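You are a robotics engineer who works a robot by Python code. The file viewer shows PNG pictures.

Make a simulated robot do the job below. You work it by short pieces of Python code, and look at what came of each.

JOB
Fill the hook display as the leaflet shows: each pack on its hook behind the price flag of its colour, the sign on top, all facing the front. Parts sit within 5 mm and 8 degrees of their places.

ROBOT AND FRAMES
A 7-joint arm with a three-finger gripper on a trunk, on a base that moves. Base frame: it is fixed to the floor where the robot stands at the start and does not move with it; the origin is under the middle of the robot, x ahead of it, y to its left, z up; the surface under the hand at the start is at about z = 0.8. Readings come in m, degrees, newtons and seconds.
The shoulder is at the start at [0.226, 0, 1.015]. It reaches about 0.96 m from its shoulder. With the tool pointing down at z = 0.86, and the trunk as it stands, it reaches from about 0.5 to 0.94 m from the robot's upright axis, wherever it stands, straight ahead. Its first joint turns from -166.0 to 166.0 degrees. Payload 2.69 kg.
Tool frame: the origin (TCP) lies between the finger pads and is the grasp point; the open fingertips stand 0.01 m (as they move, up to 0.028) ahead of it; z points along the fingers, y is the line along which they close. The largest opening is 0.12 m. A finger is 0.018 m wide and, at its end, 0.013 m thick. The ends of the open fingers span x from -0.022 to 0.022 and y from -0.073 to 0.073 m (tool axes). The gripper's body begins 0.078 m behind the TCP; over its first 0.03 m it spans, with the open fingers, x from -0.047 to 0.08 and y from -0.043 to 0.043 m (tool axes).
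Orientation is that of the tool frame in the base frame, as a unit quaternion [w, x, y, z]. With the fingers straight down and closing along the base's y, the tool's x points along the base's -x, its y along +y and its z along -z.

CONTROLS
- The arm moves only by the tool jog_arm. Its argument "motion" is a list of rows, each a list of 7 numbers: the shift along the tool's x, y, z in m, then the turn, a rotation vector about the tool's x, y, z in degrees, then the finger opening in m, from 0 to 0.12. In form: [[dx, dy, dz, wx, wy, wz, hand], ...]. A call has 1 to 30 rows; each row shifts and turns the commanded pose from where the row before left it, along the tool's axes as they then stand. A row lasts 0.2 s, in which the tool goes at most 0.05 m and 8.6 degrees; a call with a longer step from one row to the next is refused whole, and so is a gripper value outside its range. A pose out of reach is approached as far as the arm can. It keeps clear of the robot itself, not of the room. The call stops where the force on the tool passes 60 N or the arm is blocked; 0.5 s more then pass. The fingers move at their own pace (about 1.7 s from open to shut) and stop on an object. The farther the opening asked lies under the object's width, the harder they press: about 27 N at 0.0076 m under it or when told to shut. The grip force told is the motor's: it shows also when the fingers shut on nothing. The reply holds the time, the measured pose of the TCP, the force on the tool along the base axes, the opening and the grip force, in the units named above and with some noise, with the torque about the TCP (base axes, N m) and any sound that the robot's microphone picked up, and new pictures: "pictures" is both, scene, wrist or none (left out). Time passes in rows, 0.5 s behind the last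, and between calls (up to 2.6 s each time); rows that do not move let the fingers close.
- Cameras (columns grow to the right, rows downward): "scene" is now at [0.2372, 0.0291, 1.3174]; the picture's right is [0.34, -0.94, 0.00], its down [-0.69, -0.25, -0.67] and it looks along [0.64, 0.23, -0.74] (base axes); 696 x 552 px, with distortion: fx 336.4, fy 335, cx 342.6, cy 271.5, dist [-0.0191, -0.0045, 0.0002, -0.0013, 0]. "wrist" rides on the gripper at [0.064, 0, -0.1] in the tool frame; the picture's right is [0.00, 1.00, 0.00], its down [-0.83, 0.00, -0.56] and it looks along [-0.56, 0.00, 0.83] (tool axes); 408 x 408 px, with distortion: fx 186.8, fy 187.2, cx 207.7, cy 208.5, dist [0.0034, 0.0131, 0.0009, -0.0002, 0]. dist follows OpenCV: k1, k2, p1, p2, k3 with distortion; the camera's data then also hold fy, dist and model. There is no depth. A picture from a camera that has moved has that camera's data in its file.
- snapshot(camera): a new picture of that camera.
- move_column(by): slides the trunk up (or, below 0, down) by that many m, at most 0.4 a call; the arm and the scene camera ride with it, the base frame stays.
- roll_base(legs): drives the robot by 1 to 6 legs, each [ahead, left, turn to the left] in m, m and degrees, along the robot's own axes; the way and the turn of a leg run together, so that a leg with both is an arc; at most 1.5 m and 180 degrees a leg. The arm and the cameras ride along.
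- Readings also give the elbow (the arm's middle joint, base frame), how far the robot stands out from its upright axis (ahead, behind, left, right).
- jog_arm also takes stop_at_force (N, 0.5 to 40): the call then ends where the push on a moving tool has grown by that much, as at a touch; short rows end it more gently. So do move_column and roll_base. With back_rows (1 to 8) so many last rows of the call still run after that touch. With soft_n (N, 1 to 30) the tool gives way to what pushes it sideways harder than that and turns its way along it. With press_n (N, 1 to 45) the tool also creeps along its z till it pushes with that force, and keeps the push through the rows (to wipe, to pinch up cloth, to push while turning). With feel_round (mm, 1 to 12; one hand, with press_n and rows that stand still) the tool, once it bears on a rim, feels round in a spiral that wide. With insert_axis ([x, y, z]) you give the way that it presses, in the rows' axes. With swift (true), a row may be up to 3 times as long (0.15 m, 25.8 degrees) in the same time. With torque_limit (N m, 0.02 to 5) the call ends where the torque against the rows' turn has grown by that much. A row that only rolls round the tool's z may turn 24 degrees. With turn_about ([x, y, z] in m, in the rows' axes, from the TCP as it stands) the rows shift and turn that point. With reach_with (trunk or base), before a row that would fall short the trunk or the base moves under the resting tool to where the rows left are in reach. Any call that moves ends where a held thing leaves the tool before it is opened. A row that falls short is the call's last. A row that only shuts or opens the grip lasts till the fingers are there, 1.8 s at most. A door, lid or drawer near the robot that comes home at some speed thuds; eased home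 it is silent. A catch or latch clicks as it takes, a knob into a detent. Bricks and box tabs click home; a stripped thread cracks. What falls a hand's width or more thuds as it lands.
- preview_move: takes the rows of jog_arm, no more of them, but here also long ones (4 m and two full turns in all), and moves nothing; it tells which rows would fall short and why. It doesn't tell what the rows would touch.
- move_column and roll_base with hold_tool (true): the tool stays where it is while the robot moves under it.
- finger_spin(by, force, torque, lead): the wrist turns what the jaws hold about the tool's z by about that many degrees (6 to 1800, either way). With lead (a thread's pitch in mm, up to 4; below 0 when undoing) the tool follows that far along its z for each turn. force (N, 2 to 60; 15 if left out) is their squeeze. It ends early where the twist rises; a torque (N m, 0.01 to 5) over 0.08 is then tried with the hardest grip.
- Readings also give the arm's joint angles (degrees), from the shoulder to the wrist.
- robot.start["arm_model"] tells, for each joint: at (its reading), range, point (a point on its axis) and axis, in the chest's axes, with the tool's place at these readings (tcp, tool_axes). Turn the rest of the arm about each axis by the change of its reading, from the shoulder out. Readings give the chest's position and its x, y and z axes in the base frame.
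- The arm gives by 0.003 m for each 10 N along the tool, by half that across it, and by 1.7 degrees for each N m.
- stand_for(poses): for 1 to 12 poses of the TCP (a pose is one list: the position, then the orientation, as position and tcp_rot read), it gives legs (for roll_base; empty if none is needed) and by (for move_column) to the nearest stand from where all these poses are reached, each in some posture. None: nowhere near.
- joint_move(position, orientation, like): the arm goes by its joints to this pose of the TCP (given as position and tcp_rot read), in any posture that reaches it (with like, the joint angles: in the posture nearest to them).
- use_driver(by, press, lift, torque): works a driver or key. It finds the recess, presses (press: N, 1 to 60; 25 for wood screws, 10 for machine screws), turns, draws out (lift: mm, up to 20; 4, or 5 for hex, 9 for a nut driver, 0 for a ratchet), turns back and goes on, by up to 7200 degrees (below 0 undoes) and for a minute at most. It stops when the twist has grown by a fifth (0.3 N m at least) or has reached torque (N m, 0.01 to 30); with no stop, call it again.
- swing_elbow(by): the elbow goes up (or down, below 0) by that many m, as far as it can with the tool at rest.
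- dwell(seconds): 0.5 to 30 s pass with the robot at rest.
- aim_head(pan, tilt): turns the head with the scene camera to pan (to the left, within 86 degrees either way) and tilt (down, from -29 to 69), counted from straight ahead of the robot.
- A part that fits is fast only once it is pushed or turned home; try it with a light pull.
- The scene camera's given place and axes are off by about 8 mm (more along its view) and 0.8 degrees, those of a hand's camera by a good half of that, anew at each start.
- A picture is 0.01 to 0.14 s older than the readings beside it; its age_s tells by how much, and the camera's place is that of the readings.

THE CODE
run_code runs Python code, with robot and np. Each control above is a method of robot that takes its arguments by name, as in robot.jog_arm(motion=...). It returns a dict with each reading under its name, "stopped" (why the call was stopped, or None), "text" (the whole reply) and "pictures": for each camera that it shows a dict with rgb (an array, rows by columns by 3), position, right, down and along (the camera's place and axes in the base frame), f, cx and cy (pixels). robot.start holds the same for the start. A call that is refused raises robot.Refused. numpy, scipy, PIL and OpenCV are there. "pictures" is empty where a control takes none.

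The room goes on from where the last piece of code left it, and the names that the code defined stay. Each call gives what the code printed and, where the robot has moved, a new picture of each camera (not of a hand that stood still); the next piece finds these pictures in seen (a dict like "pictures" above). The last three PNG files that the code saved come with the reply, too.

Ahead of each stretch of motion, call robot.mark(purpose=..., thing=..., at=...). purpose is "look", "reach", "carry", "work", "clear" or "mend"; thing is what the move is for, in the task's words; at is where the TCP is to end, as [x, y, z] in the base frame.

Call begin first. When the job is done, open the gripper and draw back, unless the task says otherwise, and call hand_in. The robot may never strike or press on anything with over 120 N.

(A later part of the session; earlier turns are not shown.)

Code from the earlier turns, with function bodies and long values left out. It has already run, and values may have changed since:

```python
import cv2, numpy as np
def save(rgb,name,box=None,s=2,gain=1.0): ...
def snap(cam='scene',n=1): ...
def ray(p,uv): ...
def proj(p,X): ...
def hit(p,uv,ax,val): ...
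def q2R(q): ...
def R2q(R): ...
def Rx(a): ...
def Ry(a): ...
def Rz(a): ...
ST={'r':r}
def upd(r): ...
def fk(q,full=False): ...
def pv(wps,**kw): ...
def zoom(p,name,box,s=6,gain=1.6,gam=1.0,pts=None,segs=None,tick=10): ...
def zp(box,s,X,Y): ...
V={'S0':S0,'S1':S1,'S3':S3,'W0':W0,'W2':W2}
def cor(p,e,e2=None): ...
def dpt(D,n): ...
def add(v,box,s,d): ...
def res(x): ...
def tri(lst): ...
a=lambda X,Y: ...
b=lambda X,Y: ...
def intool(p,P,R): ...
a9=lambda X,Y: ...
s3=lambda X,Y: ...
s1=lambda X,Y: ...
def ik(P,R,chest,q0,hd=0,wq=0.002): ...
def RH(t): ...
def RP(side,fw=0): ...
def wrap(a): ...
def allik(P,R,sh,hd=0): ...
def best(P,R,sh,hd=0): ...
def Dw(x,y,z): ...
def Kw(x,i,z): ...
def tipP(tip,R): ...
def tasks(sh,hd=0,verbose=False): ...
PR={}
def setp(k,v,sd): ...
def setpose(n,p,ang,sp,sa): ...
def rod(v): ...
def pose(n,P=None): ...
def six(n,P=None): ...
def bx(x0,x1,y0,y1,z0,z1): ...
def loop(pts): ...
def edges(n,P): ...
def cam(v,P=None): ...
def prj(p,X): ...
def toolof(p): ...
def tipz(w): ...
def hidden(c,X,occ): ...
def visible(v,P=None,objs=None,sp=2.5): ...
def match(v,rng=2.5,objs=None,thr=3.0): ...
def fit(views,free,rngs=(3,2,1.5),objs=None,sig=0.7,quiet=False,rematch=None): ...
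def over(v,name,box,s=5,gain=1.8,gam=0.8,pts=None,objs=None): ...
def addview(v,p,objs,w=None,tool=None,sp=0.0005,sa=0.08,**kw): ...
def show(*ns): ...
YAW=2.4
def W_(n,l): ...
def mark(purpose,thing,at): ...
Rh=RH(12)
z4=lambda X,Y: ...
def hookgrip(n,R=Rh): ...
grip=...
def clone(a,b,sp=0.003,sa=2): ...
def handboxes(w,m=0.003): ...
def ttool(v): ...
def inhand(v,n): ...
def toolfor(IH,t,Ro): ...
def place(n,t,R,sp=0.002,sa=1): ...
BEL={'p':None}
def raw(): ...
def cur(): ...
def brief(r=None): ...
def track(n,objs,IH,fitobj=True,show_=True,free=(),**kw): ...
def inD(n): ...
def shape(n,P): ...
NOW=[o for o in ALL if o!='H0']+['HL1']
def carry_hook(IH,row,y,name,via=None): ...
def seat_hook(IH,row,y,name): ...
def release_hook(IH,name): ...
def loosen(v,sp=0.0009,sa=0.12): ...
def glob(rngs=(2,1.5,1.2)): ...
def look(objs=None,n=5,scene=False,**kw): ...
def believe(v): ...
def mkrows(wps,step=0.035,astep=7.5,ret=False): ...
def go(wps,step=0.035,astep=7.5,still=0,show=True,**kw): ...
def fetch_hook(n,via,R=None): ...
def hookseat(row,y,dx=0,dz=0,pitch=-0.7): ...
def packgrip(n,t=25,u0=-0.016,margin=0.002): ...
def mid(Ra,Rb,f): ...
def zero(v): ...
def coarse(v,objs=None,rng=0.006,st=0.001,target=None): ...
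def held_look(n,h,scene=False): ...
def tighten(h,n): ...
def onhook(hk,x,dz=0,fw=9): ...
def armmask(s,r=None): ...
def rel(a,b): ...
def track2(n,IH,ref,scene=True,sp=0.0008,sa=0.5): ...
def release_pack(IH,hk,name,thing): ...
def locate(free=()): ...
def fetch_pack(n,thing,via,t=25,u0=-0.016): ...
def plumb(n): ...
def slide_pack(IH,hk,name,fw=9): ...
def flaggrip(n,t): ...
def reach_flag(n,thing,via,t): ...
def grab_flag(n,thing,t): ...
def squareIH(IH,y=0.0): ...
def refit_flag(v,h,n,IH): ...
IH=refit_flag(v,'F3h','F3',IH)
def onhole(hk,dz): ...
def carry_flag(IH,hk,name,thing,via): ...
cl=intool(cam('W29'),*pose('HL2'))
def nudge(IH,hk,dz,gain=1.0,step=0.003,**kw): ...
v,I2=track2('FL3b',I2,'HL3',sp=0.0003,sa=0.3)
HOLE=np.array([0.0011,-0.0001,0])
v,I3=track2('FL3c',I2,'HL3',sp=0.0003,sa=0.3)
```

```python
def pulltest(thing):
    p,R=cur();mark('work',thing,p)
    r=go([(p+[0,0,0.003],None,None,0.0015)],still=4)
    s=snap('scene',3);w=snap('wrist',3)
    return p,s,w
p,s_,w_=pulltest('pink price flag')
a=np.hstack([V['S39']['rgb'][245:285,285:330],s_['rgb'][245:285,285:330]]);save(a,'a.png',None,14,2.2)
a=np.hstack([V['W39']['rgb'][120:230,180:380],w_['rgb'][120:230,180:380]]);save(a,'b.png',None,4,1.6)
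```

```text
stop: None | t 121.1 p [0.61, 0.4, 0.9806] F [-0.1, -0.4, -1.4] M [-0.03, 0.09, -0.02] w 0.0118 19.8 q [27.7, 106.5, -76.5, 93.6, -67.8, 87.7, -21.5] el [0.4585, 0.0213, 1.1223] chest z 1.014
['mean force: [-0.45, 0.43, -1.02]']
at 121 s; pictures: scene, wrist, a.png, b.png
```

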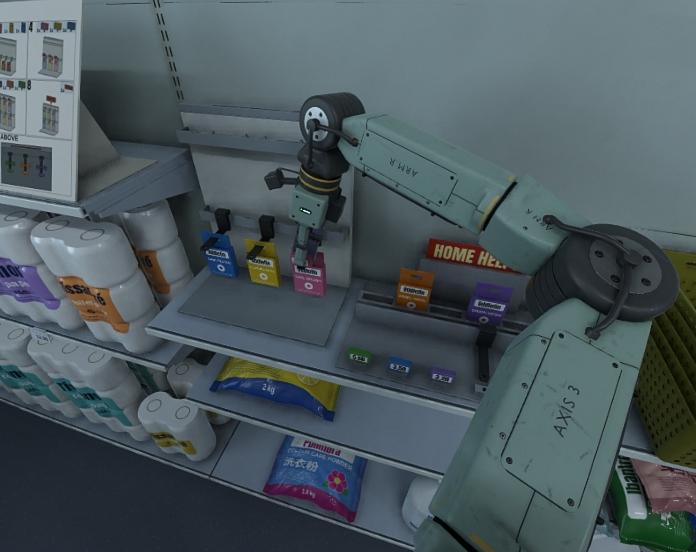

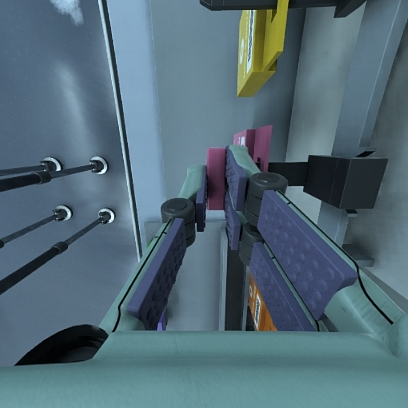

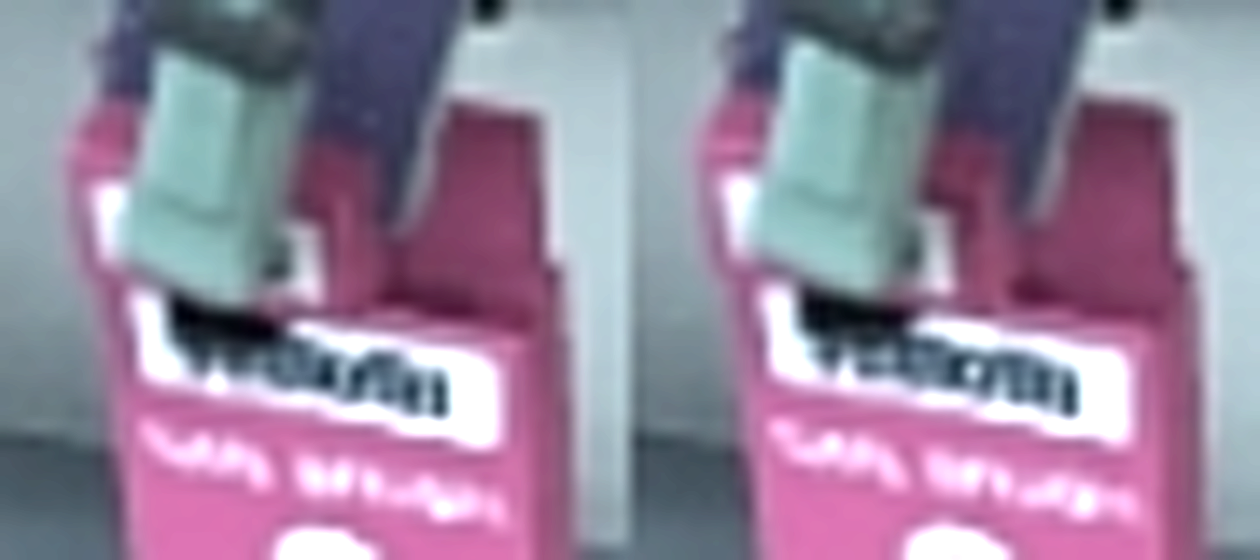

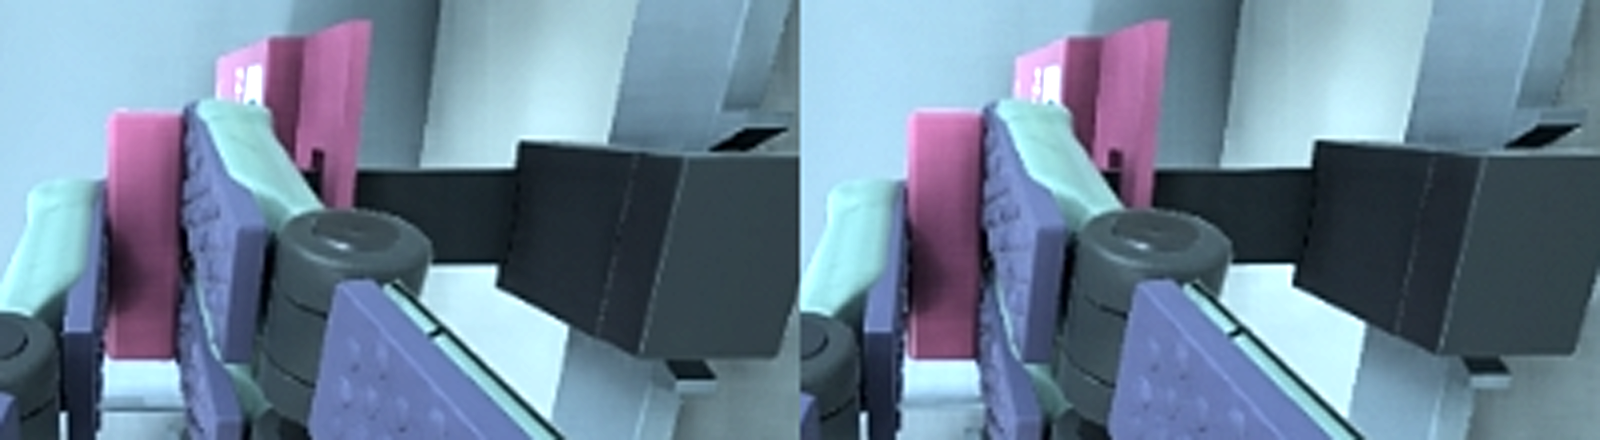

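```python
def release_flag(hk,name,thing):
    p,R=cur();mark('clear',thing,p+[0,0,0.028]);go([(p+[0,0,-0.0025],None,None)],show=False);grip(0.022,1,False)
    place(name,*onhole(hk,0),0.001,1);NOW.append(name)
release_flag('HL3','FL3','pink price flag')
p,R=cur()
v=reach_flag('F5','yellow price flag',[(p+[0,0,0.028],R,0.022,0.014),(p+[-0.04,-0.05,0.03],R,0.028),([0.545,0.0,0.935],RP(2),0.028)],0)
over(v,'a.png',(100,60,408,340),3,1.4)
```

```text
stop: None | t 127.3 p [0.5379, -0.1057, 0.8724] F [1.1, 0.4, 0.0] M [0.01, -0.04, -0.01] w 0.0284 0.0 q [86.7, 98.4, -82.1, 106.6, -79.3, 95.3, -70.8] el [0.1948, -0.2026, 1.0708] chest z 1.0137
view 40 tool [ 0.5387 -0.1063  0.8727]
vW40 [-0.001  -0.     -0.0003] [-0.03 -0.05 -0.01] sd [0.24 0.28 0.2  0.09 0.08 0.08]
F5 [ 0.5395 -0.1073  0.8195] [-0.08 -0.1   1.74] sd [0.13 0.29 0.7  0.28 0.25 0.34]
err [-0.0019  0.0011 -0.003 ]
at 127 s; pictures: scene, wrist, a.png
```

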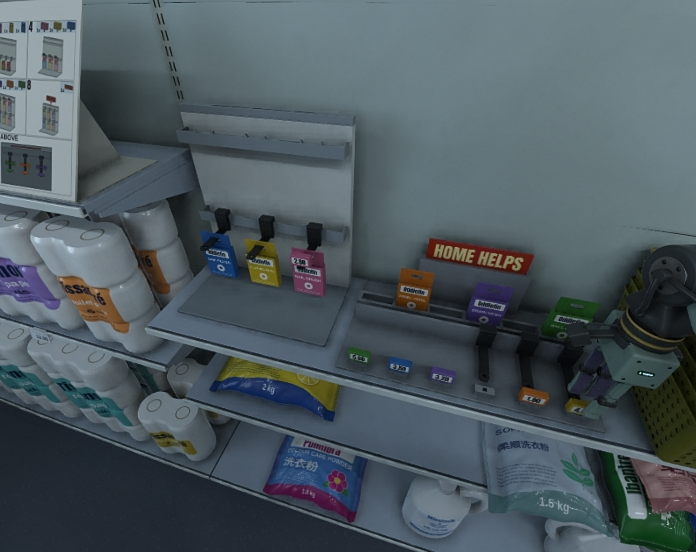

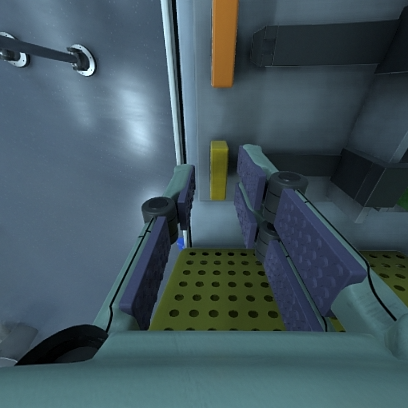

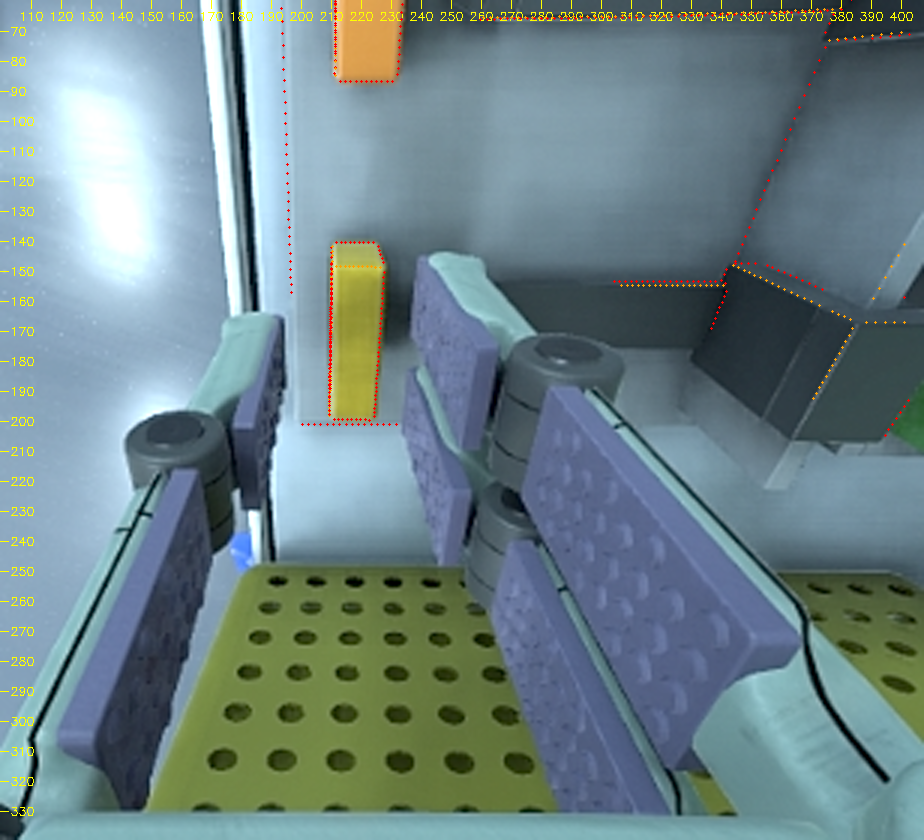

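```python
def flaggrip(n,t):
    R=RP(t);tip=W_(n,[0,0,0]);tip[2]=0.8198+max(0.006,0.0035+0.022*abs(np.sin(np.radians(t))));return tip-0.027*R[:,2],R
PR['F5.z']=0.8198
v,IH=grab_flag('F5','yellow price flag',0);IH=refit_flag(v,'F5h','F5',IH)
def carry_flag(IH,hk,name,thing,via):
    p,R=cur();T=toolfor(IH,*onhole(hk,0.019));mark('carry',thing,toolfor(IH,*onhole(hk,0))[0])
    go([(p+[0,0,0.025],R,None,0.009)]+via(p,R,T)+[(T[0]+[-0.012,-0.015,0.015],T[1],None),(T[0]+[-0.001,0,0.006],T[1],None,0.008),(T[0]+[-0.001,0,0],T[1],None,0.003)],still=1)
    return track2(name+'a',IH,hk,sp=0.0004,sa=0.3)
if 0.0105<ST['r']['gripper_width']<0.0135:
    v,I2=carry_flag(IH,'HL2','FL2','yellow price flag',lambda p,R,T:[(p+[0.003,0.03,0.07],R,None),([0.555,0.33,1.01],T[1],None),(T[0]+[-0.035,-0.08,0.02],T[1],None)])
    over(v,'a.png',(140,100,380,260),5,1.4)
```

```text
stop: None | t 128.4 p [0.54, -0.1075, 0.8547] F [-0.7, 0.3, 0.1] M [0.01, 0.01, 0.0] w 0.021 0.1 q [87.1, 97.0, -83.9, 107.7, -81.6, 93.4, -70.5] el [0.1924, -0.2074, 1.0617] chest z 1.0137
stop: None | t 129.1 p [0.5402, -0.1074, 0.8546] F [0.7, 0.7, -0.1] M [0.0, 0.01, 0.01] w 0.0124 17.7 q [87.1, 97.0, -83.9, 107.7, -81.7, 93.4, -70.5] el [0.1924, -0.2074, 1.0617] chest z 1.0137
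['mean force: [0.42, 0.0, 0.15]']
view 41 tool [ 0.5396 -0.1068  0.853 ]
n 284 median|r| 0.289
vW41 [-0.0007  0.0005  0.0001] [-0.05 -0.03 -0.06] sd [0.2  0.23 0.17 0.09 0.08 0.07]
F5 [ 0.5395 -0.1073  0.8198] [-0.08 -0.1   1.74] sd [0.13 0.29 0.7  0.28 0.25 0.34]
F5h [ 0.5384 -0.1073  0.8198] [-0.07 -0.38  2.29] sd [0.27 0.2  0.19 0.15 0.66 0.52]
(array([ 0.0003, -0.0006,  0.0334]), array([[-0.0004,  1.    , -0.0023],
       [ 1.    ,  0.0004, -0.0021],
       [-0.0021, -0.0023, -1.    ]]))
n 263 median|r| 0.256
vW41 [-0.0006  0.0005  0.0001] [-0.04 -0.04 -0.06] sd [0.2  0.23 0.17 0.09 0.08 0.07]
F5h [ 0.5386 -0.1072  0.8198] [-0.09 -0.33  2.44] sd [0.16 0.18 0.19 0.15 0.29 0.27]
(array([ 0.0004, -0.0004,  0.0333]), array([[ 0.0023,  1.    , -0.0017],
       [ 1.    , -0.0023, -0.0014],
       [-0.0014, -0.0017, -1.    ]]))
stop: None | t 134.9 p [0.6065, 0.5119, 0.9971] F [0.5, -0.3, 0.2] M [-0.01, -0.01, 0.04] w 0.012 17.7 q [0.1, 113.2, -87.5, 70.1, -69.7, 99.5, -19.6] el [0.4686, 0.1825, 1.1587] chest z 1.0148
view 42 tool [0.6077 0.5121 0.9959]
n 1203 median|r| 0.191
vW42 [-0.0007  0.0008 -0.0004] [-0.15 -0.05  0.03] sd [0.18 0.21 0.15 0.06 0.04 0.04]
rel (array([ 0.0024, -0.0002,  0.0196]), array([0.09, 0.02, 0.  ])) inhand [ 0.0004 -0.0005  0.0332] [ 0.0004 -0.0004  0.0333]
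at 135 s; pictures: scene, wrist, a.png
```

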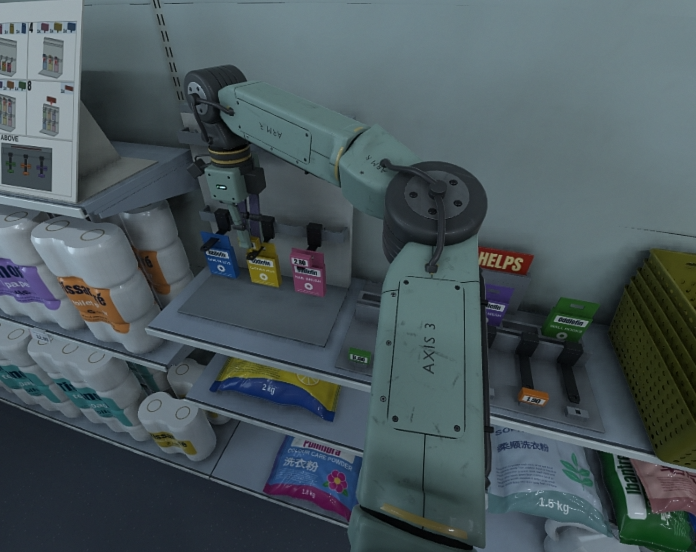

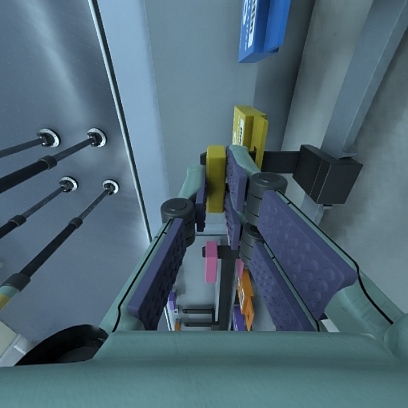

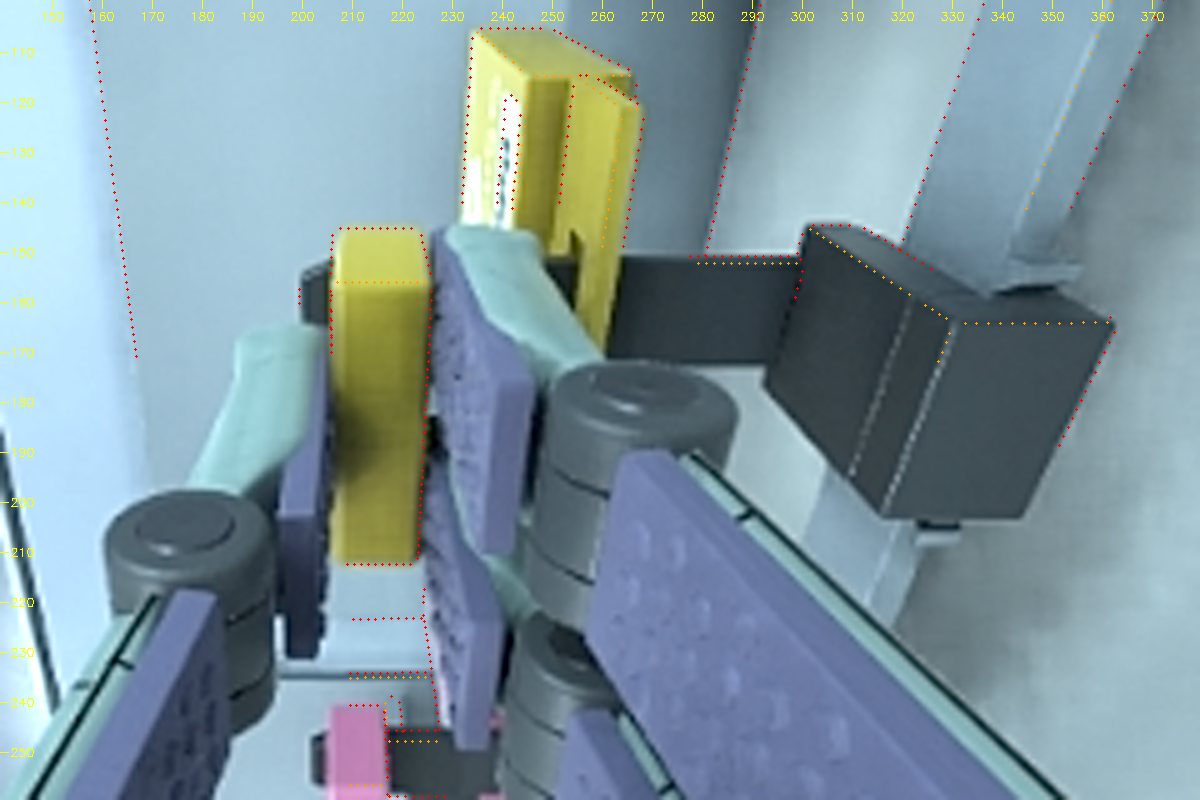

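```python
def insert_flag(I2,hk,name,thing):
    nudge(I2,hk,0.013,gain=0.8,show=False)
    v,I2=track2(name+'b',I2,hk,sp=0.0003,sa=0.3)
    e=rel(name+'b',hk)[0]-HOLE
    if np.abs(e[:2]).max()>0.0012: print('off',e);return False,I2
    p,R=cur();d=onhole(hk,-0.001)[0]-(p+R@I2[0]);d[:2]*=0.7
    r=go([(p+[d[0],d[1],-0.002],None,None,0.0015),(p+d,None,None,0.0015)],stop_at_force=4)
    v,I3=track2(name+'c',I2,hk,sp=0.0003,sa=0.3)
    if 'snap' not in r['text']: return False,I3
    pulltest(thing);return True,I3
ok,I2=insert_flag(I2,'HL2','FL2','yellow price flag');print(ok)
```

```text
move [-0.9429  0.0275 -6.6589]
view 43 tool [0.6065 0.5131 0.9897]
n 1185 median|r| 0.191
vW43 [-0.0006  0.0008 -0.0005] [-0.13  0.03  0.04] sd [0.18 0.2  0.14 0.06 0.04 0.04]
rel (array([0.0012, 0.001 , 0.0135]), array([ 0.28, -0.02, -0.  ])) inhand [ 0.0004 -0.0006  0.0332] [ 0.0004 -0.0005  0.0332]
stop: None | t 138.2 p [0.606, 0.5107, 0.9775] F [-1.4, 0.8, 1.7] M [0.02, 0.05, 0.0] w 0.012 17.6 q [1.0, 111.8, -88.1, 72.4, -70.4, 97.7, -18.8] el [0.4705, 0.1771, 1.1514] chest z 1.0149
view 44 tool [0.6065 0.5113 0.9773]
n 1155 median|r| 0.199
vW44 [-0.      0.0003  0.0004] [-0.04 -0.05  0.12] sd [0.16 0.18 0.12 0.06 0.04 0.04]
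rel (array([ 0.0013, -0.0006,  0.    ]), array([ 0.5 ,  0.02, -0.05])) inhand [ 0.0004 -0.0006  0.0333] [ 0.0004 -0.0006  0.0332]
False
at 138 s; pictures: scene, wrist
```

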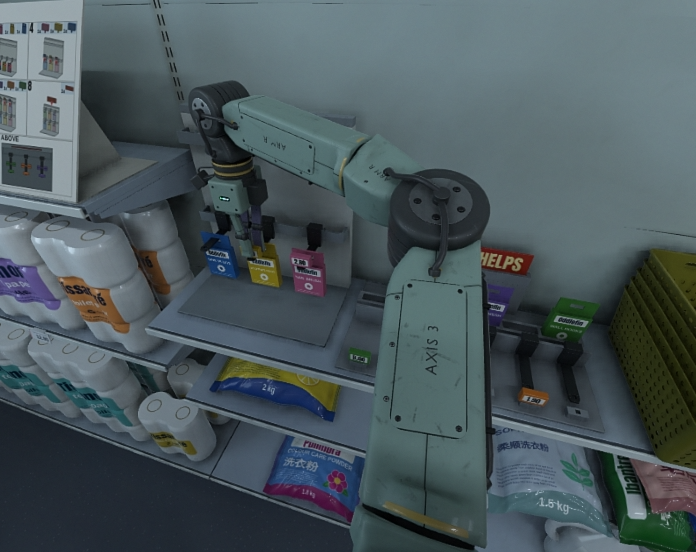

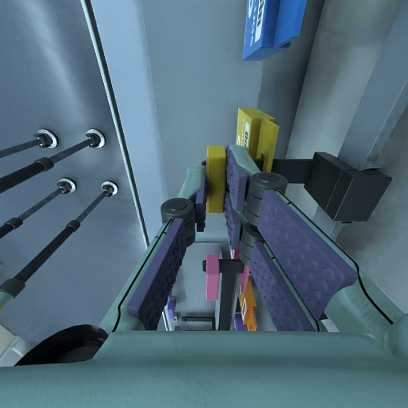

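```python
p,R=cur();mark('work','yellow price flag',p+[0,0,-0.0015])
r=go([(p+[0,0,-0.0015],None,None,0.00075)],stop_at_force=6,still=2)
if 'snap' in r['text']:
    p,R=cur();go([(p+[0,0,0.004],None,None,0.0015)],still=4)
```

```text
stop: None | t 139.2 p [0.6058, 0.5109, 0.9769] F [-2.1, 1.2, 3.6] M [0.02, -0.06, 0.0] w 0.012 17.9 q [1.1, 111.8, -88.2, 72.8, -70.6, 97.5, -18.6] el [0.4705, 0.1771, 1.1514] chest z 1.0149
['mean force: [-3.54, 0.87, 3.27]', 'heard: snap']
stop: None | t 140.7 p [0.6053, 0.511, 0.9771] F [-2.0, 1.6, 0.1] M [0.02, 0.05, 0.05] w 0.012 17.6 q [1.1, 111.9, -88.0, 72.6, -70.3, 97.8, -18.7] el [0.4705, 0.1771, 1.1514] chest z 1.0148
['mean force: [-1.49, 1.63, 0.21]']
at 141 s; pictures: scene, wrist
```

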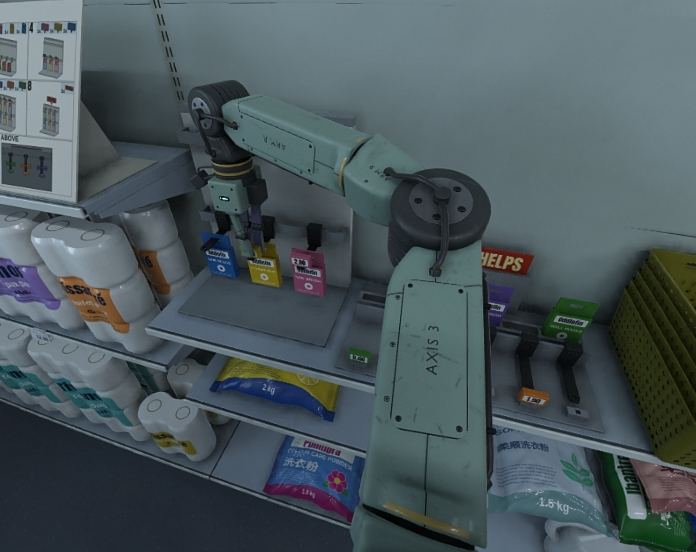

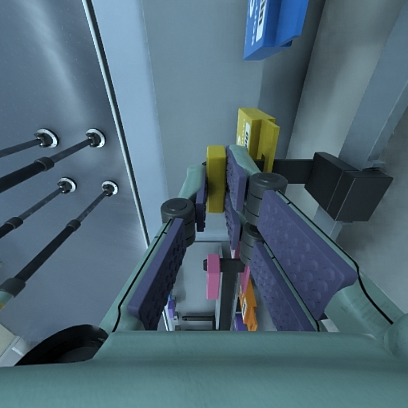

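```python
p,R=cur();r=go([(p+[0,0,0.002],None,None,0.001)],still=4)
if r['mean force'][2]<-0.5:
    release_flag('HL2','FL2','yellow price flag')
    p,R=cur()
    v=reach_flag('F1','blue price flag',[(p+[0,0,0.028],R,0.022,0.014),(p+[-0.045,-0.05,0.03],RP(3),0.028),([0.54,0.30,0.97],RP(12),0.028)],15)
    PR['F1.z']=0.8198
    v,IH=grab_flag('F1','blue price flag',15);IH=refit_flag(v,'F1h','F1',IH)
```

```text
stop: None | t 142.0 p [0.6051, 0.5104, 0.9797] F [-1.4, -0.5, -0.8] M [0.01, 0.09, -0.04] w 0.012 17.4 q [1.0, 112.0, -88.0, 72.4, -70.2, 98.0, -18.6] el [0.4697, 0.1782, 1.1525] chest z 1.0148
['mean force: [-0.95, -0.1, -1.15]']
stop: None | t 146.9 p [0.5278, 0.1849, 0.8781] F [-0.5, -0.4, 0.2] M [-0.01, 0.0, -0.02] w 0.0277 0.1 q [65.3, 91.9, -76.1, 123.3, -72.7, 87.7, -32.4] el [0.32, -0.1617, 1.0374] chest z 1.0148
view 45 tool [0.5275 0.1838 0.878 ]
vW45 [-0.0007  0.0003 -0.0003] [-0.01 -0.21  0.22] sd [0.25 0.31 0.15 0.08 0.08 0.05]
F1 [0.5284 0.1883 0.8191] [ 0.01 -0.09  2.41] sd [0.14 0.41 0.91 0.3  0.27 0.44]
err [-0.0023  0.0022 -0.0026]
stop: None | t 147.9 p [0.5295, 0.1819, 0.8554] F [-0.2, -0.4, 0.1] M [-0.01, 0.0, 0.04] w 0.0214 0.0 q [65.8, 90.3, -78.9, 123.7, -75.4, 86.4, -33.2] el [0.3173, -0.1625, 1.0214] chest z 1.0148
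stop: None | t 148.7 p [0.5294, 0.1818, 0.8555] F [0.1, 0.2, -0.8] M [-0.02, -0.01, -0.03] w 0.0124 22.5 q [65.8, 90.3, -78.9, 123.7, -75.4, 86.4, -33.2] el [0.3173, -0.1625, 1.0214] chest z 1.0148
['mean force: [0.04, -0.12, -0.04]']
view 46 tool [0.5292 0.1813 0.8566]
n 235 median|r| 0.309
vW46 [-0.0008  0.0001  0.0015] [-0.04 -0.08 -0.01] sd [0.22 0.29 0.19 0.1  0.09 0.06]
F1 [0.5284 0.1883 0.8198] [ 0.01 -0.09  2.41] sd [0.14 0.41 0.91 0.3  0.27 0.44]
F1h [0.5279 0.1884 0.8198] [0.   0.38 2.79] sd [0.2  0.19 0.2  0.15 0.52 0.5 ]
(array([-0.0017, -0.0002,  0.0362]), array([[ 0.0018,  0.9659,  0.2588],
       [ 0.9999, -0.0046,  0.0102],
       [ 0.0111,  0.2588, -0.9659]]))
n 221 median|r| 0.243
vW46 [-0.0007  0.      0.0017] [-0.05 -0.13 -0.  ] sd [0.21 0.28 0.19 0.1  0.09 0.06]
F1h [0.528  0.1884 0.8198] [ 0.   -0.2   2.59] sd [0.16 0.19 0.19 0.15 0.29 0.26]
(array([-0.0016, -0.    ,  0.0361]), array([[ 0.0017,  0.9659,  0.2589],
       [ 1.    , -0.0016, -0.0008],
       [-0.0003,  0.2589, -0.9659]]))
at 149 s; pictures: scene, wrist
```

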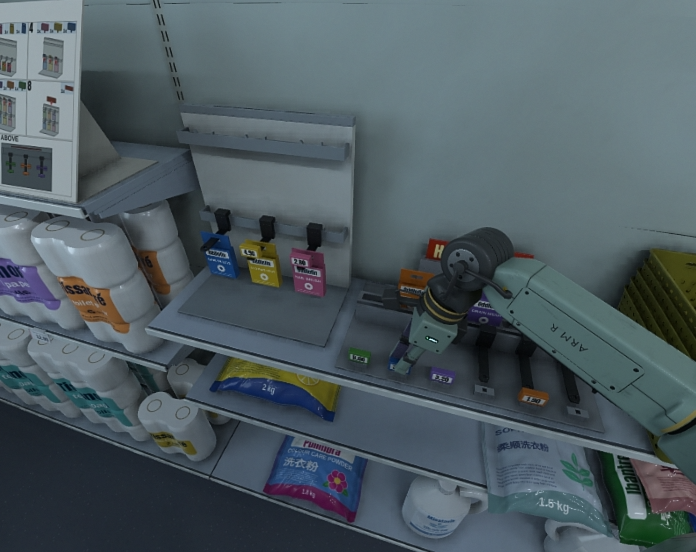

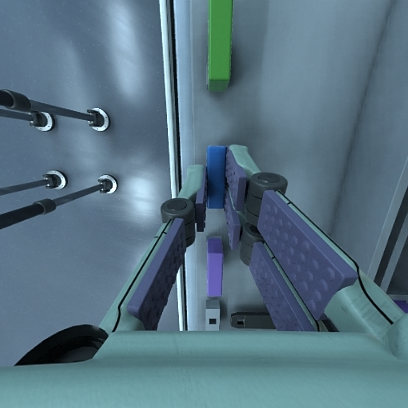

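```python
def insert_flag(I2,hk,name,thing):
    nudge(I2,hk,0.013,gain=0.8,show=False)
    v,I2=track2(name+'b',I2,hk,sp=0.0003,sa=0.3)
    e=rel(name+'b',hk)[0]-HOLE
    if np.abs(e[:2]).max()>0.0015: print('off',e);return False,I2
    p,R=cur();d=onhole(hk,-0.002)[0]-(p+R@I2[0]);d[:2]*=0.7
    r=go([(p+[d[0],d[1],-0.002],None,None,0.0015),(p+d,None,None,0.0015)],stop_at_force=6)
    v,I3=track2(name+'c',I2,hk,sp=0.0003,sa=0.3)
    if 'snap' not in r['text']: return False,I3
    p,R=cur();mark('work',thing,p);r=go([(p+[0,0,0.005],None,None,0.0017)],still=4)
    return r['mean force'][2]<-0.5,I3
v,I2=carry_flag(IH,'HL1','FL1','blue price flag',lambda p,R,T:[(p+[0.003,0.025,0.07],R,None),([0.55,0.38,1.005],T[1],None),([0.558,0.55,1.018],T[1],None)])
if np.abs(rel('FL1a','HL1')[0]-[0.001,0,0.019]).max()<0.005:
    ok,I2=insert_flag(I2,'HL1','FL1','blue price flag');print(ok)
```

```text
stop: None | t 153.7 p [0.6021, 0.6077, 1.0011] F [0.1, 0.4, 0.3] M [0.03, -0.02, 0.0] w 0.0122 22.1 q [-6.4, 108.1, -82.4, 64.3, -72.9, 89.8, -17.8] el [0.4723, 0.2215, 1.1311] chest z 1.0145
view 47 tool [0.6027 0.6066 0.999 ]
n 1215 median|r| 0.209
vW47 [ 0.     -0.0015 -0.0001] [-0.16 -0.16  0.19] sd [0.25 0.26 0.2  0.06 0.07 0.05]
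rel (array([ 0.0019, -0.0007,  0.0201]), array([-0.41,  0.46, -0.05])) inhand [-0.0016 -0.0001  0.036 ] [-0.0016 -0.      0.0361]
move [-0.4329  0.5448 -7.1553]
view 48 tool [0.6016 0.609  0.9924]
n 1229 median|r| 0.195
vW48 [ 0.0002  0.     -0.0002] [-0.19 -0.19  0.16] sd [0.22 0.23 0.17 0.05 0.07 0.04]
rel (array([0.0009, 0.0002, 0.0142]), array([-0.45,  0.44,  0.02])) inhand [-0.0016 -0.      0.036 ] [-0.0016 -0.0001  0.036 ]
stop: None | t 157.2 p [0.6021, 0.6081, 0.9802] F [-2.0, -0.3, 5.0] M [0.0, -0.09, 0.02] w 0.0122 22.7 q [-5.6, 106.6, -83.2, 66.5, -73.8, 87.8, -17.1] el [0.4759, 0.2225, 1.12] chest z 1.0146
['heard: snap']
view 49 tool [0.6017 0.6092 0.9783]
n 1224 median|r| 0.22
vW49 [ 0.0009  0.0005 -0.0007] [-0.25 -0.08 -0.01] sd [0.2  0.22 0.14 0.05 0.06 0.04]
rel (array([ 0.0014, -0.0001,  0.0008]), array([-0.47,  0.26,  0.17])) inhand [-0.0015 -0.0002  0.036 ] [-0.0016 -0.      0.036 ]
stop: None | t 158.7 p [0.6018, 0.6085, 0.9805] F [-2.4, 0.3, 0.3] M [0.01, 0.03, 0.05] w 0.0122 22.8 q [-5.8, 106.7, -83.1, 66.0, -73.6, 88.2, -17.3] el [0.4722, 0.222, 1.118] chest z 1.0145
['mean force: [-2.51, 0.41, 0.55]']
False
at 159 s; pictures: scene, wrist
```

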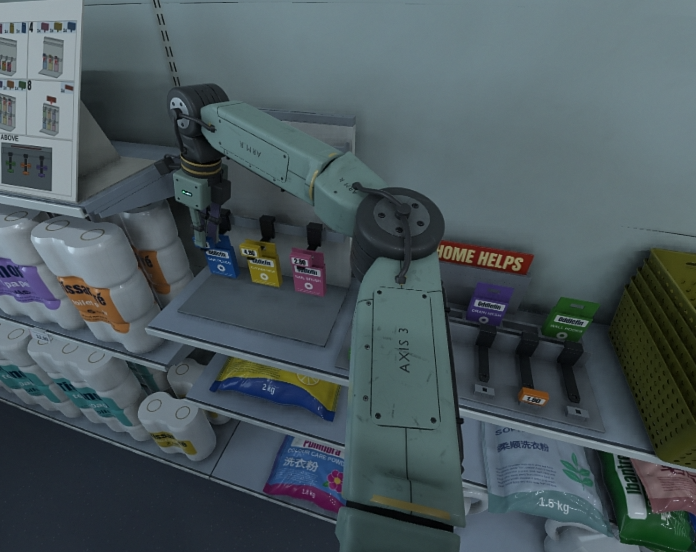

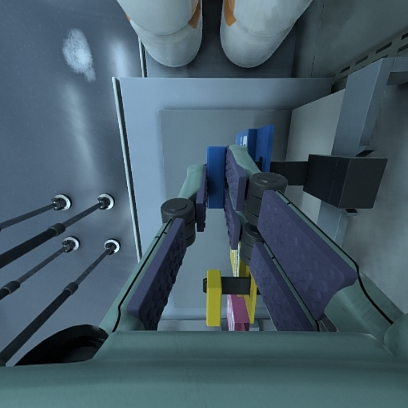

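```python
p,R=cur();r=go([(p+[0,0,0.0025],None,None,0.00125)],still=4)
if r['mean force'][2]<-0.5: release_flag('HL1','FL1','blue price flag')
IHh=(np.array([0.038,0,0.009]),RH(12).T@Rz(YAW)@Ry(-1))
for b in [(-0.09,0.147,1.0145),(-0.09,0.147,1.034),(-0.06,0.2,1.034),(-0.05,0.24,1.034),(-0.03,0.2,1.034)]:
    sh=np.array([b[0]+0.226,b[1],b[2]]);print(b)
    print(' pick',[round(best(hookgrip(n),Rh,sh)[0]) for n in('H3','H4','H5')],'place',[round(best(*toolfor(IHh,*hookseat(2,y,0,0.026)),sh)[0]) for y in(-.105,0,.105)],
      'green pack',[round(best(packgrip('P5',t)[0]+[0,0,dz],RP(t),sh)[0]) for t in(0,10) for dz in(0,0.07)],'green flag',round(best(*flaggrip('F0',15),sh)[0]),round(best(W_('D',[-.11,.105,0.306+0.06]),RP(15),sh)[0]))
    print(best(*toolfor(IHh,*hookseat(2,0.105,0,0.026)),sh))
```

```text
stop: None | t 160.0 p [0.6012, 0.608, 0.9812] F [-2.3, 1.0, -0.6] M [-0.03, 0.08, 0.08] w 0.0122 22.7 q [-5.8, 106.7, -83.1, 65.9, -73.4, 88.4, -17.4] el [0.4721, 0.2175, 1.1201] chest z 1.0145
['mean force: [-2.39, 1.01, -0.73]']
(-0.09, 0.147, 1.0145)
 pick [28, 23, 11] place [3, 2, -99] green pack [18, 12, 17, 12] green flag 23 -99
(-99, None, None)
(-0.09, 0.147, 1.034)
 pick [28, 23, 12] place [4, 4, -99] green pack [19, 13, 19, 13] green flag 23 -99
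(-99, None, None)
(-0.06, 0.2, 1.034)
 pick [26, 16, 4] place [4, 4, 4] green pack [19, 13, 18, 13] green flag 16 7
(np.float64(3.6472660327484476), array([ -17.5901,  120.1962,  -81.3456,   46.4308,  -83.83  ,  111.3527,
       -116.5331]), array([0.4495, 0.3265, 1.2197]))
(-0.05, 0.24, 1.034)
 pick [22, 9, -2] place [5, 4, 4] green pack [19, 13, 18, 12] green flag 15 8
(np.float64(3.5390831289565767), array([  -7.3895,  120.4609,  -76.9646,   59.5845,  -80.0432,  111.2384,
       -111.6102]), array([0.4753, 0.3135, 1.2234]))
(-0.03, 0.2, 1.034)
 pick [21, 16, 4] place [4, 3, 3] green pack [19, 13, 18, 13] green flag 11 7
(np.float64(2.7579063392809076), array([ -14.6937,  120.0746,  -78.0714,   54.8407,  -82.2999,  112.2421,
       -109.9905]), array([0.485 , 0.3115, 1.2207]))
at 161 s; pictures: scene, wrist
```

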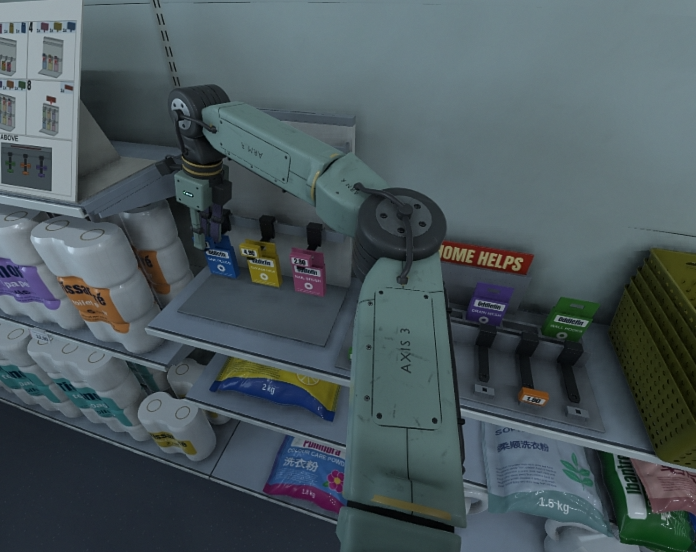

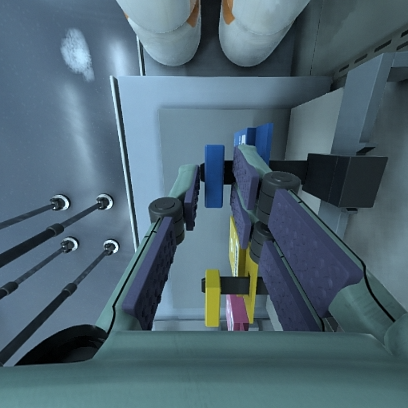

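```python
p,R=cur();mark('clear','blue price flag',p+[0,0,0.028])
r=upd(robot.move_column(by=0.02));brief();BEL['p']=None
Rh=RH(15)
def hookgrip(n,R=None):
    R=Rh if R is None else R
    tip=W_(n,[0.040,0,0]);tip[2]=PR['kz']+0.0012+0.022*abs(R[2,0])
    return tip-0.027*R[:,2]
IHh=(np.array([0.038,0,0.009]),Rh.T@Rz(YAW)@Ry(-1))
p,R=cur();G=hookgrip('H5');T=toolfor(IHh,*hookseat(2,-0.105,-0.005,0.024))
pv([(p+[0,0,0.012],R,None),(p+[-0.045,-0.05,0.02],R,None),([0.53,0.25,0.99],mid(R,Rh,.6),None),(G+[0,0,0.05],Rh,None),(G,Rh,None),(G+[0,0,0.04],Rh,None),(T[0]+[-0.035,-0.05,0.004],T[1],None),(*T,None)],step=0.1,astep=15)
```

```text
stop: None | t 162.1 p [0.6019, 0.607, 0.9993] F [-0.4, -0.2, 0.8] M [-0.07, 0.03, 0.0] w 0.0222 0.1 q [-5.5, 106.6, -83.1, 66.5, -73.8, 88.0, -17.2] el [0.4755, 0.2167, 1.1413] chest z 1.0325
every row is in reach
at 162 s; pictures: scene, wrist
```

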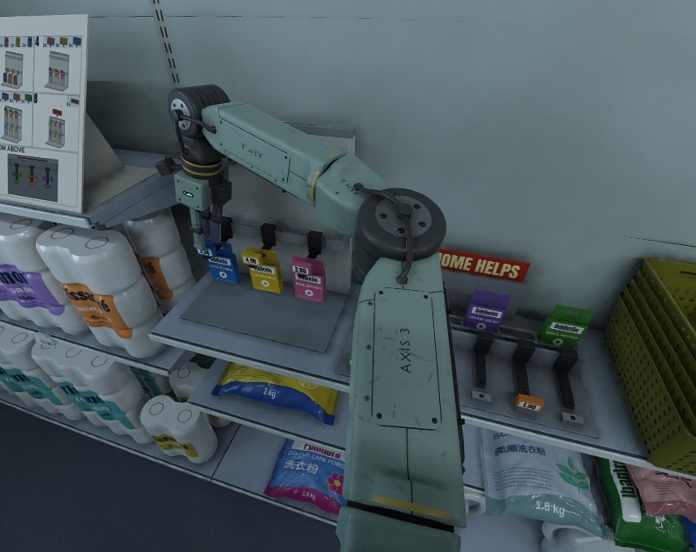

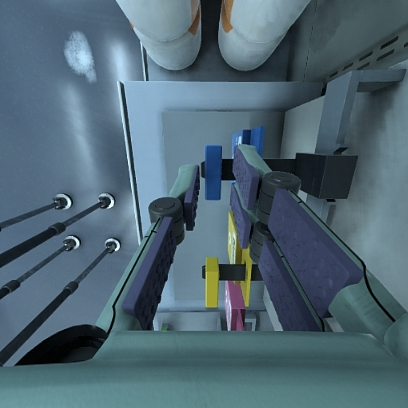

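```python
p,R=cur()
def fetch_hook(n,via,R=None):
    R=Rh if R is None else R
    G=hookgrip(n,R)+[0,0,0.0003];mark('reach','hook',G)
    go(via+[(G+[0,0.005,0.05],R,0.036),(G+[0,0,0.016],R,0.036,0.012)])
    locate();e=cur()[0]-G-[0,0,0.016];print('err',e)
    go([(G+[0,0.2*e[1],0],R,0.03,0.006)],stop_at_force=6)
    grip(0.007,1)
    NOW.remove(n);h=n+'h';clone(n,h)
    v=look(NOW+[h],hm=0.001)
    coarse(v,NOW,0.004);fit([v],['v'+v+'.'],rngs=(2,1.5),objs=NOW,quiet=True);fit([v],['v'+v+'.',h+'.'],rngs=(4,3,2,1.5));believe(v);show('v'+v,n,h)
    return v,inhand(v,h)
v,IH=fetch_hook('H5',[(p+[0,0,0.012],R,0.022),(p+[-0.045,-0.05,0.02],R,0.036),([0.53,0.25,0.99],mid(R,Rh,.6),0.036)]);print(IH)
over(v,'a.png',(100,60,330,300),4,1.6)
```

```text
stop: None | t 167.6 p [0.5995, -0.1032, 0.8526] F [0.1, 0.5, -0.2] M [-0.01, 0.0, -0.03] w 0.0362 0.0 q [86.0, 85.1, -79.5, 108.6, -96.3, 87.3, -160.4] el [0.1941, -0.2063, 1.0096] chest z 1.0337
view 50 tool [ 0.5984 -0.1032  0.852 ]
vW50 [-0.0002  0.0003 -0.0001] [ 0.07  0.06 -0.1 ] sd [0.17 0.19 0.07 0.06 0.07 0.05]
err [-0.0024  0.0016 -0.0019]
stop: None | t 168.5 p [0.6014, -0.1056, 0.8384] F [0.1, -0.1, 1.1] M [0.03, 0.04, -0.01] w 0.0303 0.0 q [85.8, 84.1, -80.3, 107.9, -97.5, 86.8, -161.0] el [0.2001, -0.2082, 0.9985] chest z 1.0298
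stop: None | t 169.2 p [0.6016, -0.1062, 0.8392] F [-0.3, 0.9, 0.1] M [-0.01, 0.04, 0.02] w 0.0185 26.8 q [85.8, 84.1, -80.3, 107.7, -97.4, 86.8, -161.2] el [0.2001, -0.2082, 0.9985] chest z 1.0298
['mean force: [0.02, 0.06, 0.42]']
view 51 tool [ 0.6022 -0.1077  0.8384]
n 215 median|r| 0.133
vW51 [ 0.0003  0.     -0.0002] [ 0.04 -0.03  0.02] sd [0.23 0.24 0.12 0.08 0.08 0.09]
H5 [ 0.5679 -0.1063  0.8186] [-0.04 -0.95  2.28] sd [0.43 0.37 0.37 0.27 0.41 0.22]
H5h [ 0.5672 -0.1087  0.8195] [-1.88 -1.36  1.93] sd [0.28 0.18 0.66 0.94 0.51 0.22]
(array([0.0385, 0.0003, 0.0094]), array([[-0.9721, -0.0013, -0.2347],
       [-0.0097,  0.9994,  0.0347],
       [ 0.2345,  0.036 , -0.9715]]))
at 169 s; pictures: scene, wrist, a.png
```

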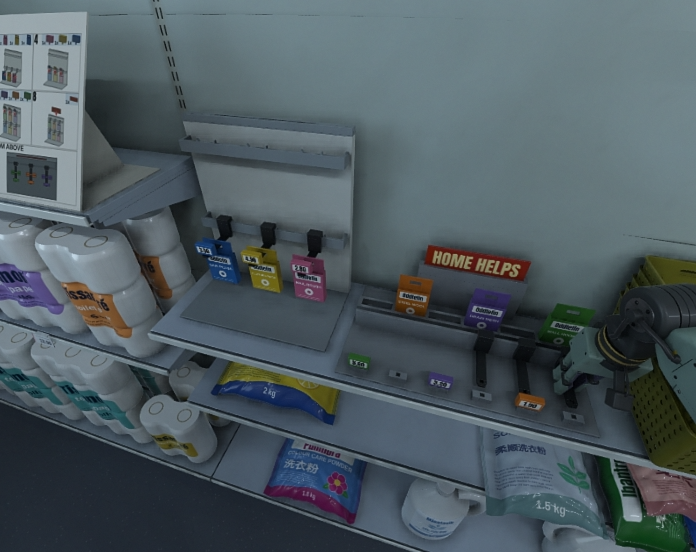

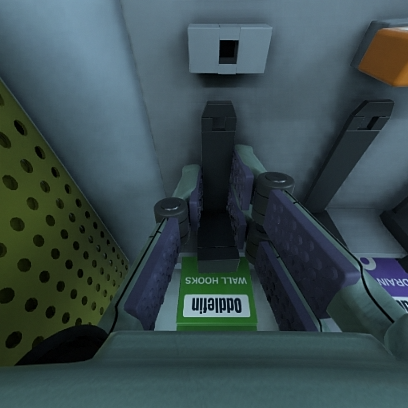

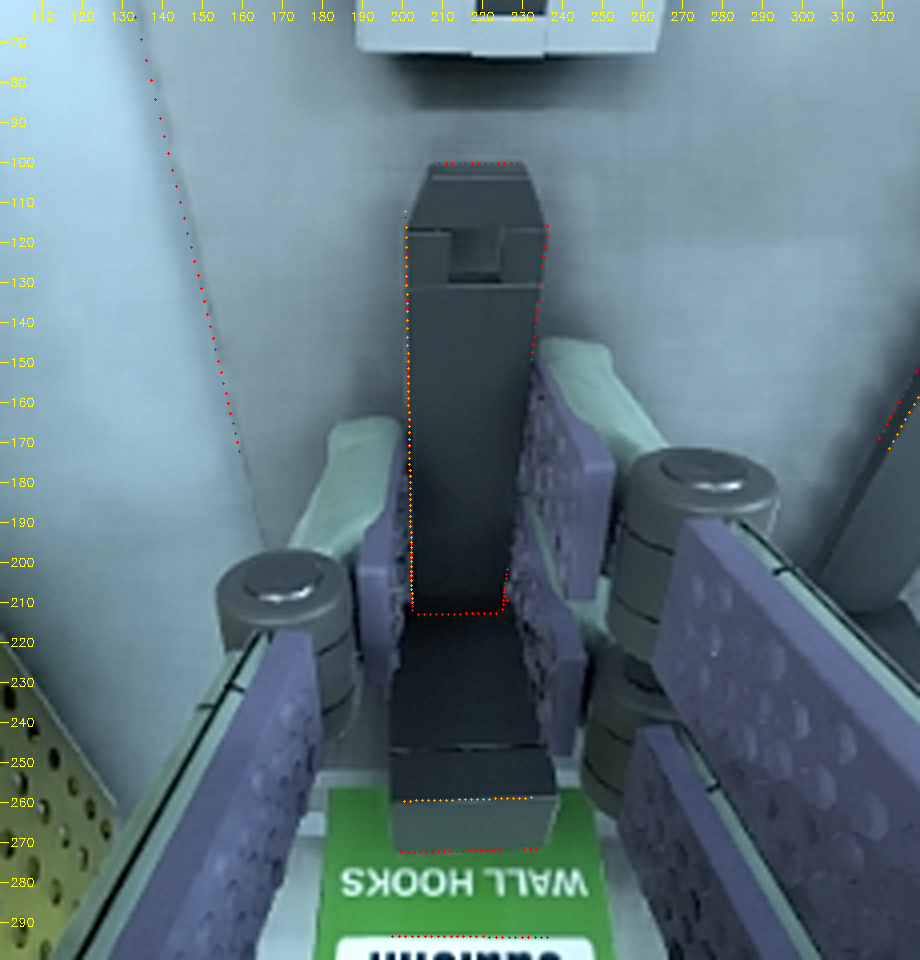

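```python
def hookseat(row,y,dx=0,dz=0,pitch=-1.0):
    Rd=pose('D')[1];R=Rd@Ry(pitch)
    top=W_('D',[-0.1112+0.0817+dx,y,PR['z%d'%row]+dz])
    return top-R@np.array([0.0822,0,0.0290]),R
def carry_hook(IH,row,y,name,via):
    p,R=cur();T=toolfor(IH,*hookseat(row,y,-0.006,0.024))
    mark('carry','hook',toolfor(IH,*hookseat(row,y))[0])
    wps=[(p+[0,0,0.04],R,None,0.014)]+via(p,R,T)+[(T[0]+[-0.03,-0.04,0.0],T[1],None),(T[0]+[-0.008,-0.004,0.0],T[1],None,0.022),(T[0],T[1],None,0.005)]
    pv(wps);go(wps,still=1)
    v,IH=track2(name+'a',IH,'D',sp=0.001,sa=1);return v,IH
v,IH=carry_hook(IH,2,-0.105,'HU3',lambda p,R,T:[(p+[-0.005,0.035,0.09],R,None),([0.595,0.22,1.11],T[1],None)])
over(v,'a.png',(0,60,408,340),4,1.4)
```

```text
every row is in reach
stop: None | t 174.6 p [0.6384, 0.4078, 1.1593] F [-0.6, 0.9, -0.4] M [-0.01, 0.01, 0.04] w 0.0185 27.3 q [15.5, 121.5, -72.5, 74.1, -75.1, 104.5, -117.1] el [0.4341, 0.1, 1.2284] chest z 1.0349
view 52 tool [0.6385 0.4065 1.158 ]
n 1872 median|r| 0.268
vW52 [ 0.0017  0.0017 -0.0004] [ 0.08 -0.01  0.12] sd [0.33 0.25 0.21 0.05 0.04 0.03]
rel (array([-0.1156, -0.1034,  0.3325]), array([-0.13, -1.21,  0.04])) inhand [0.0384 0.0003 0.0096] [0.0385 0.0003 0.0094]
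at 175 s; pictures: scene, wrist, a.png
```

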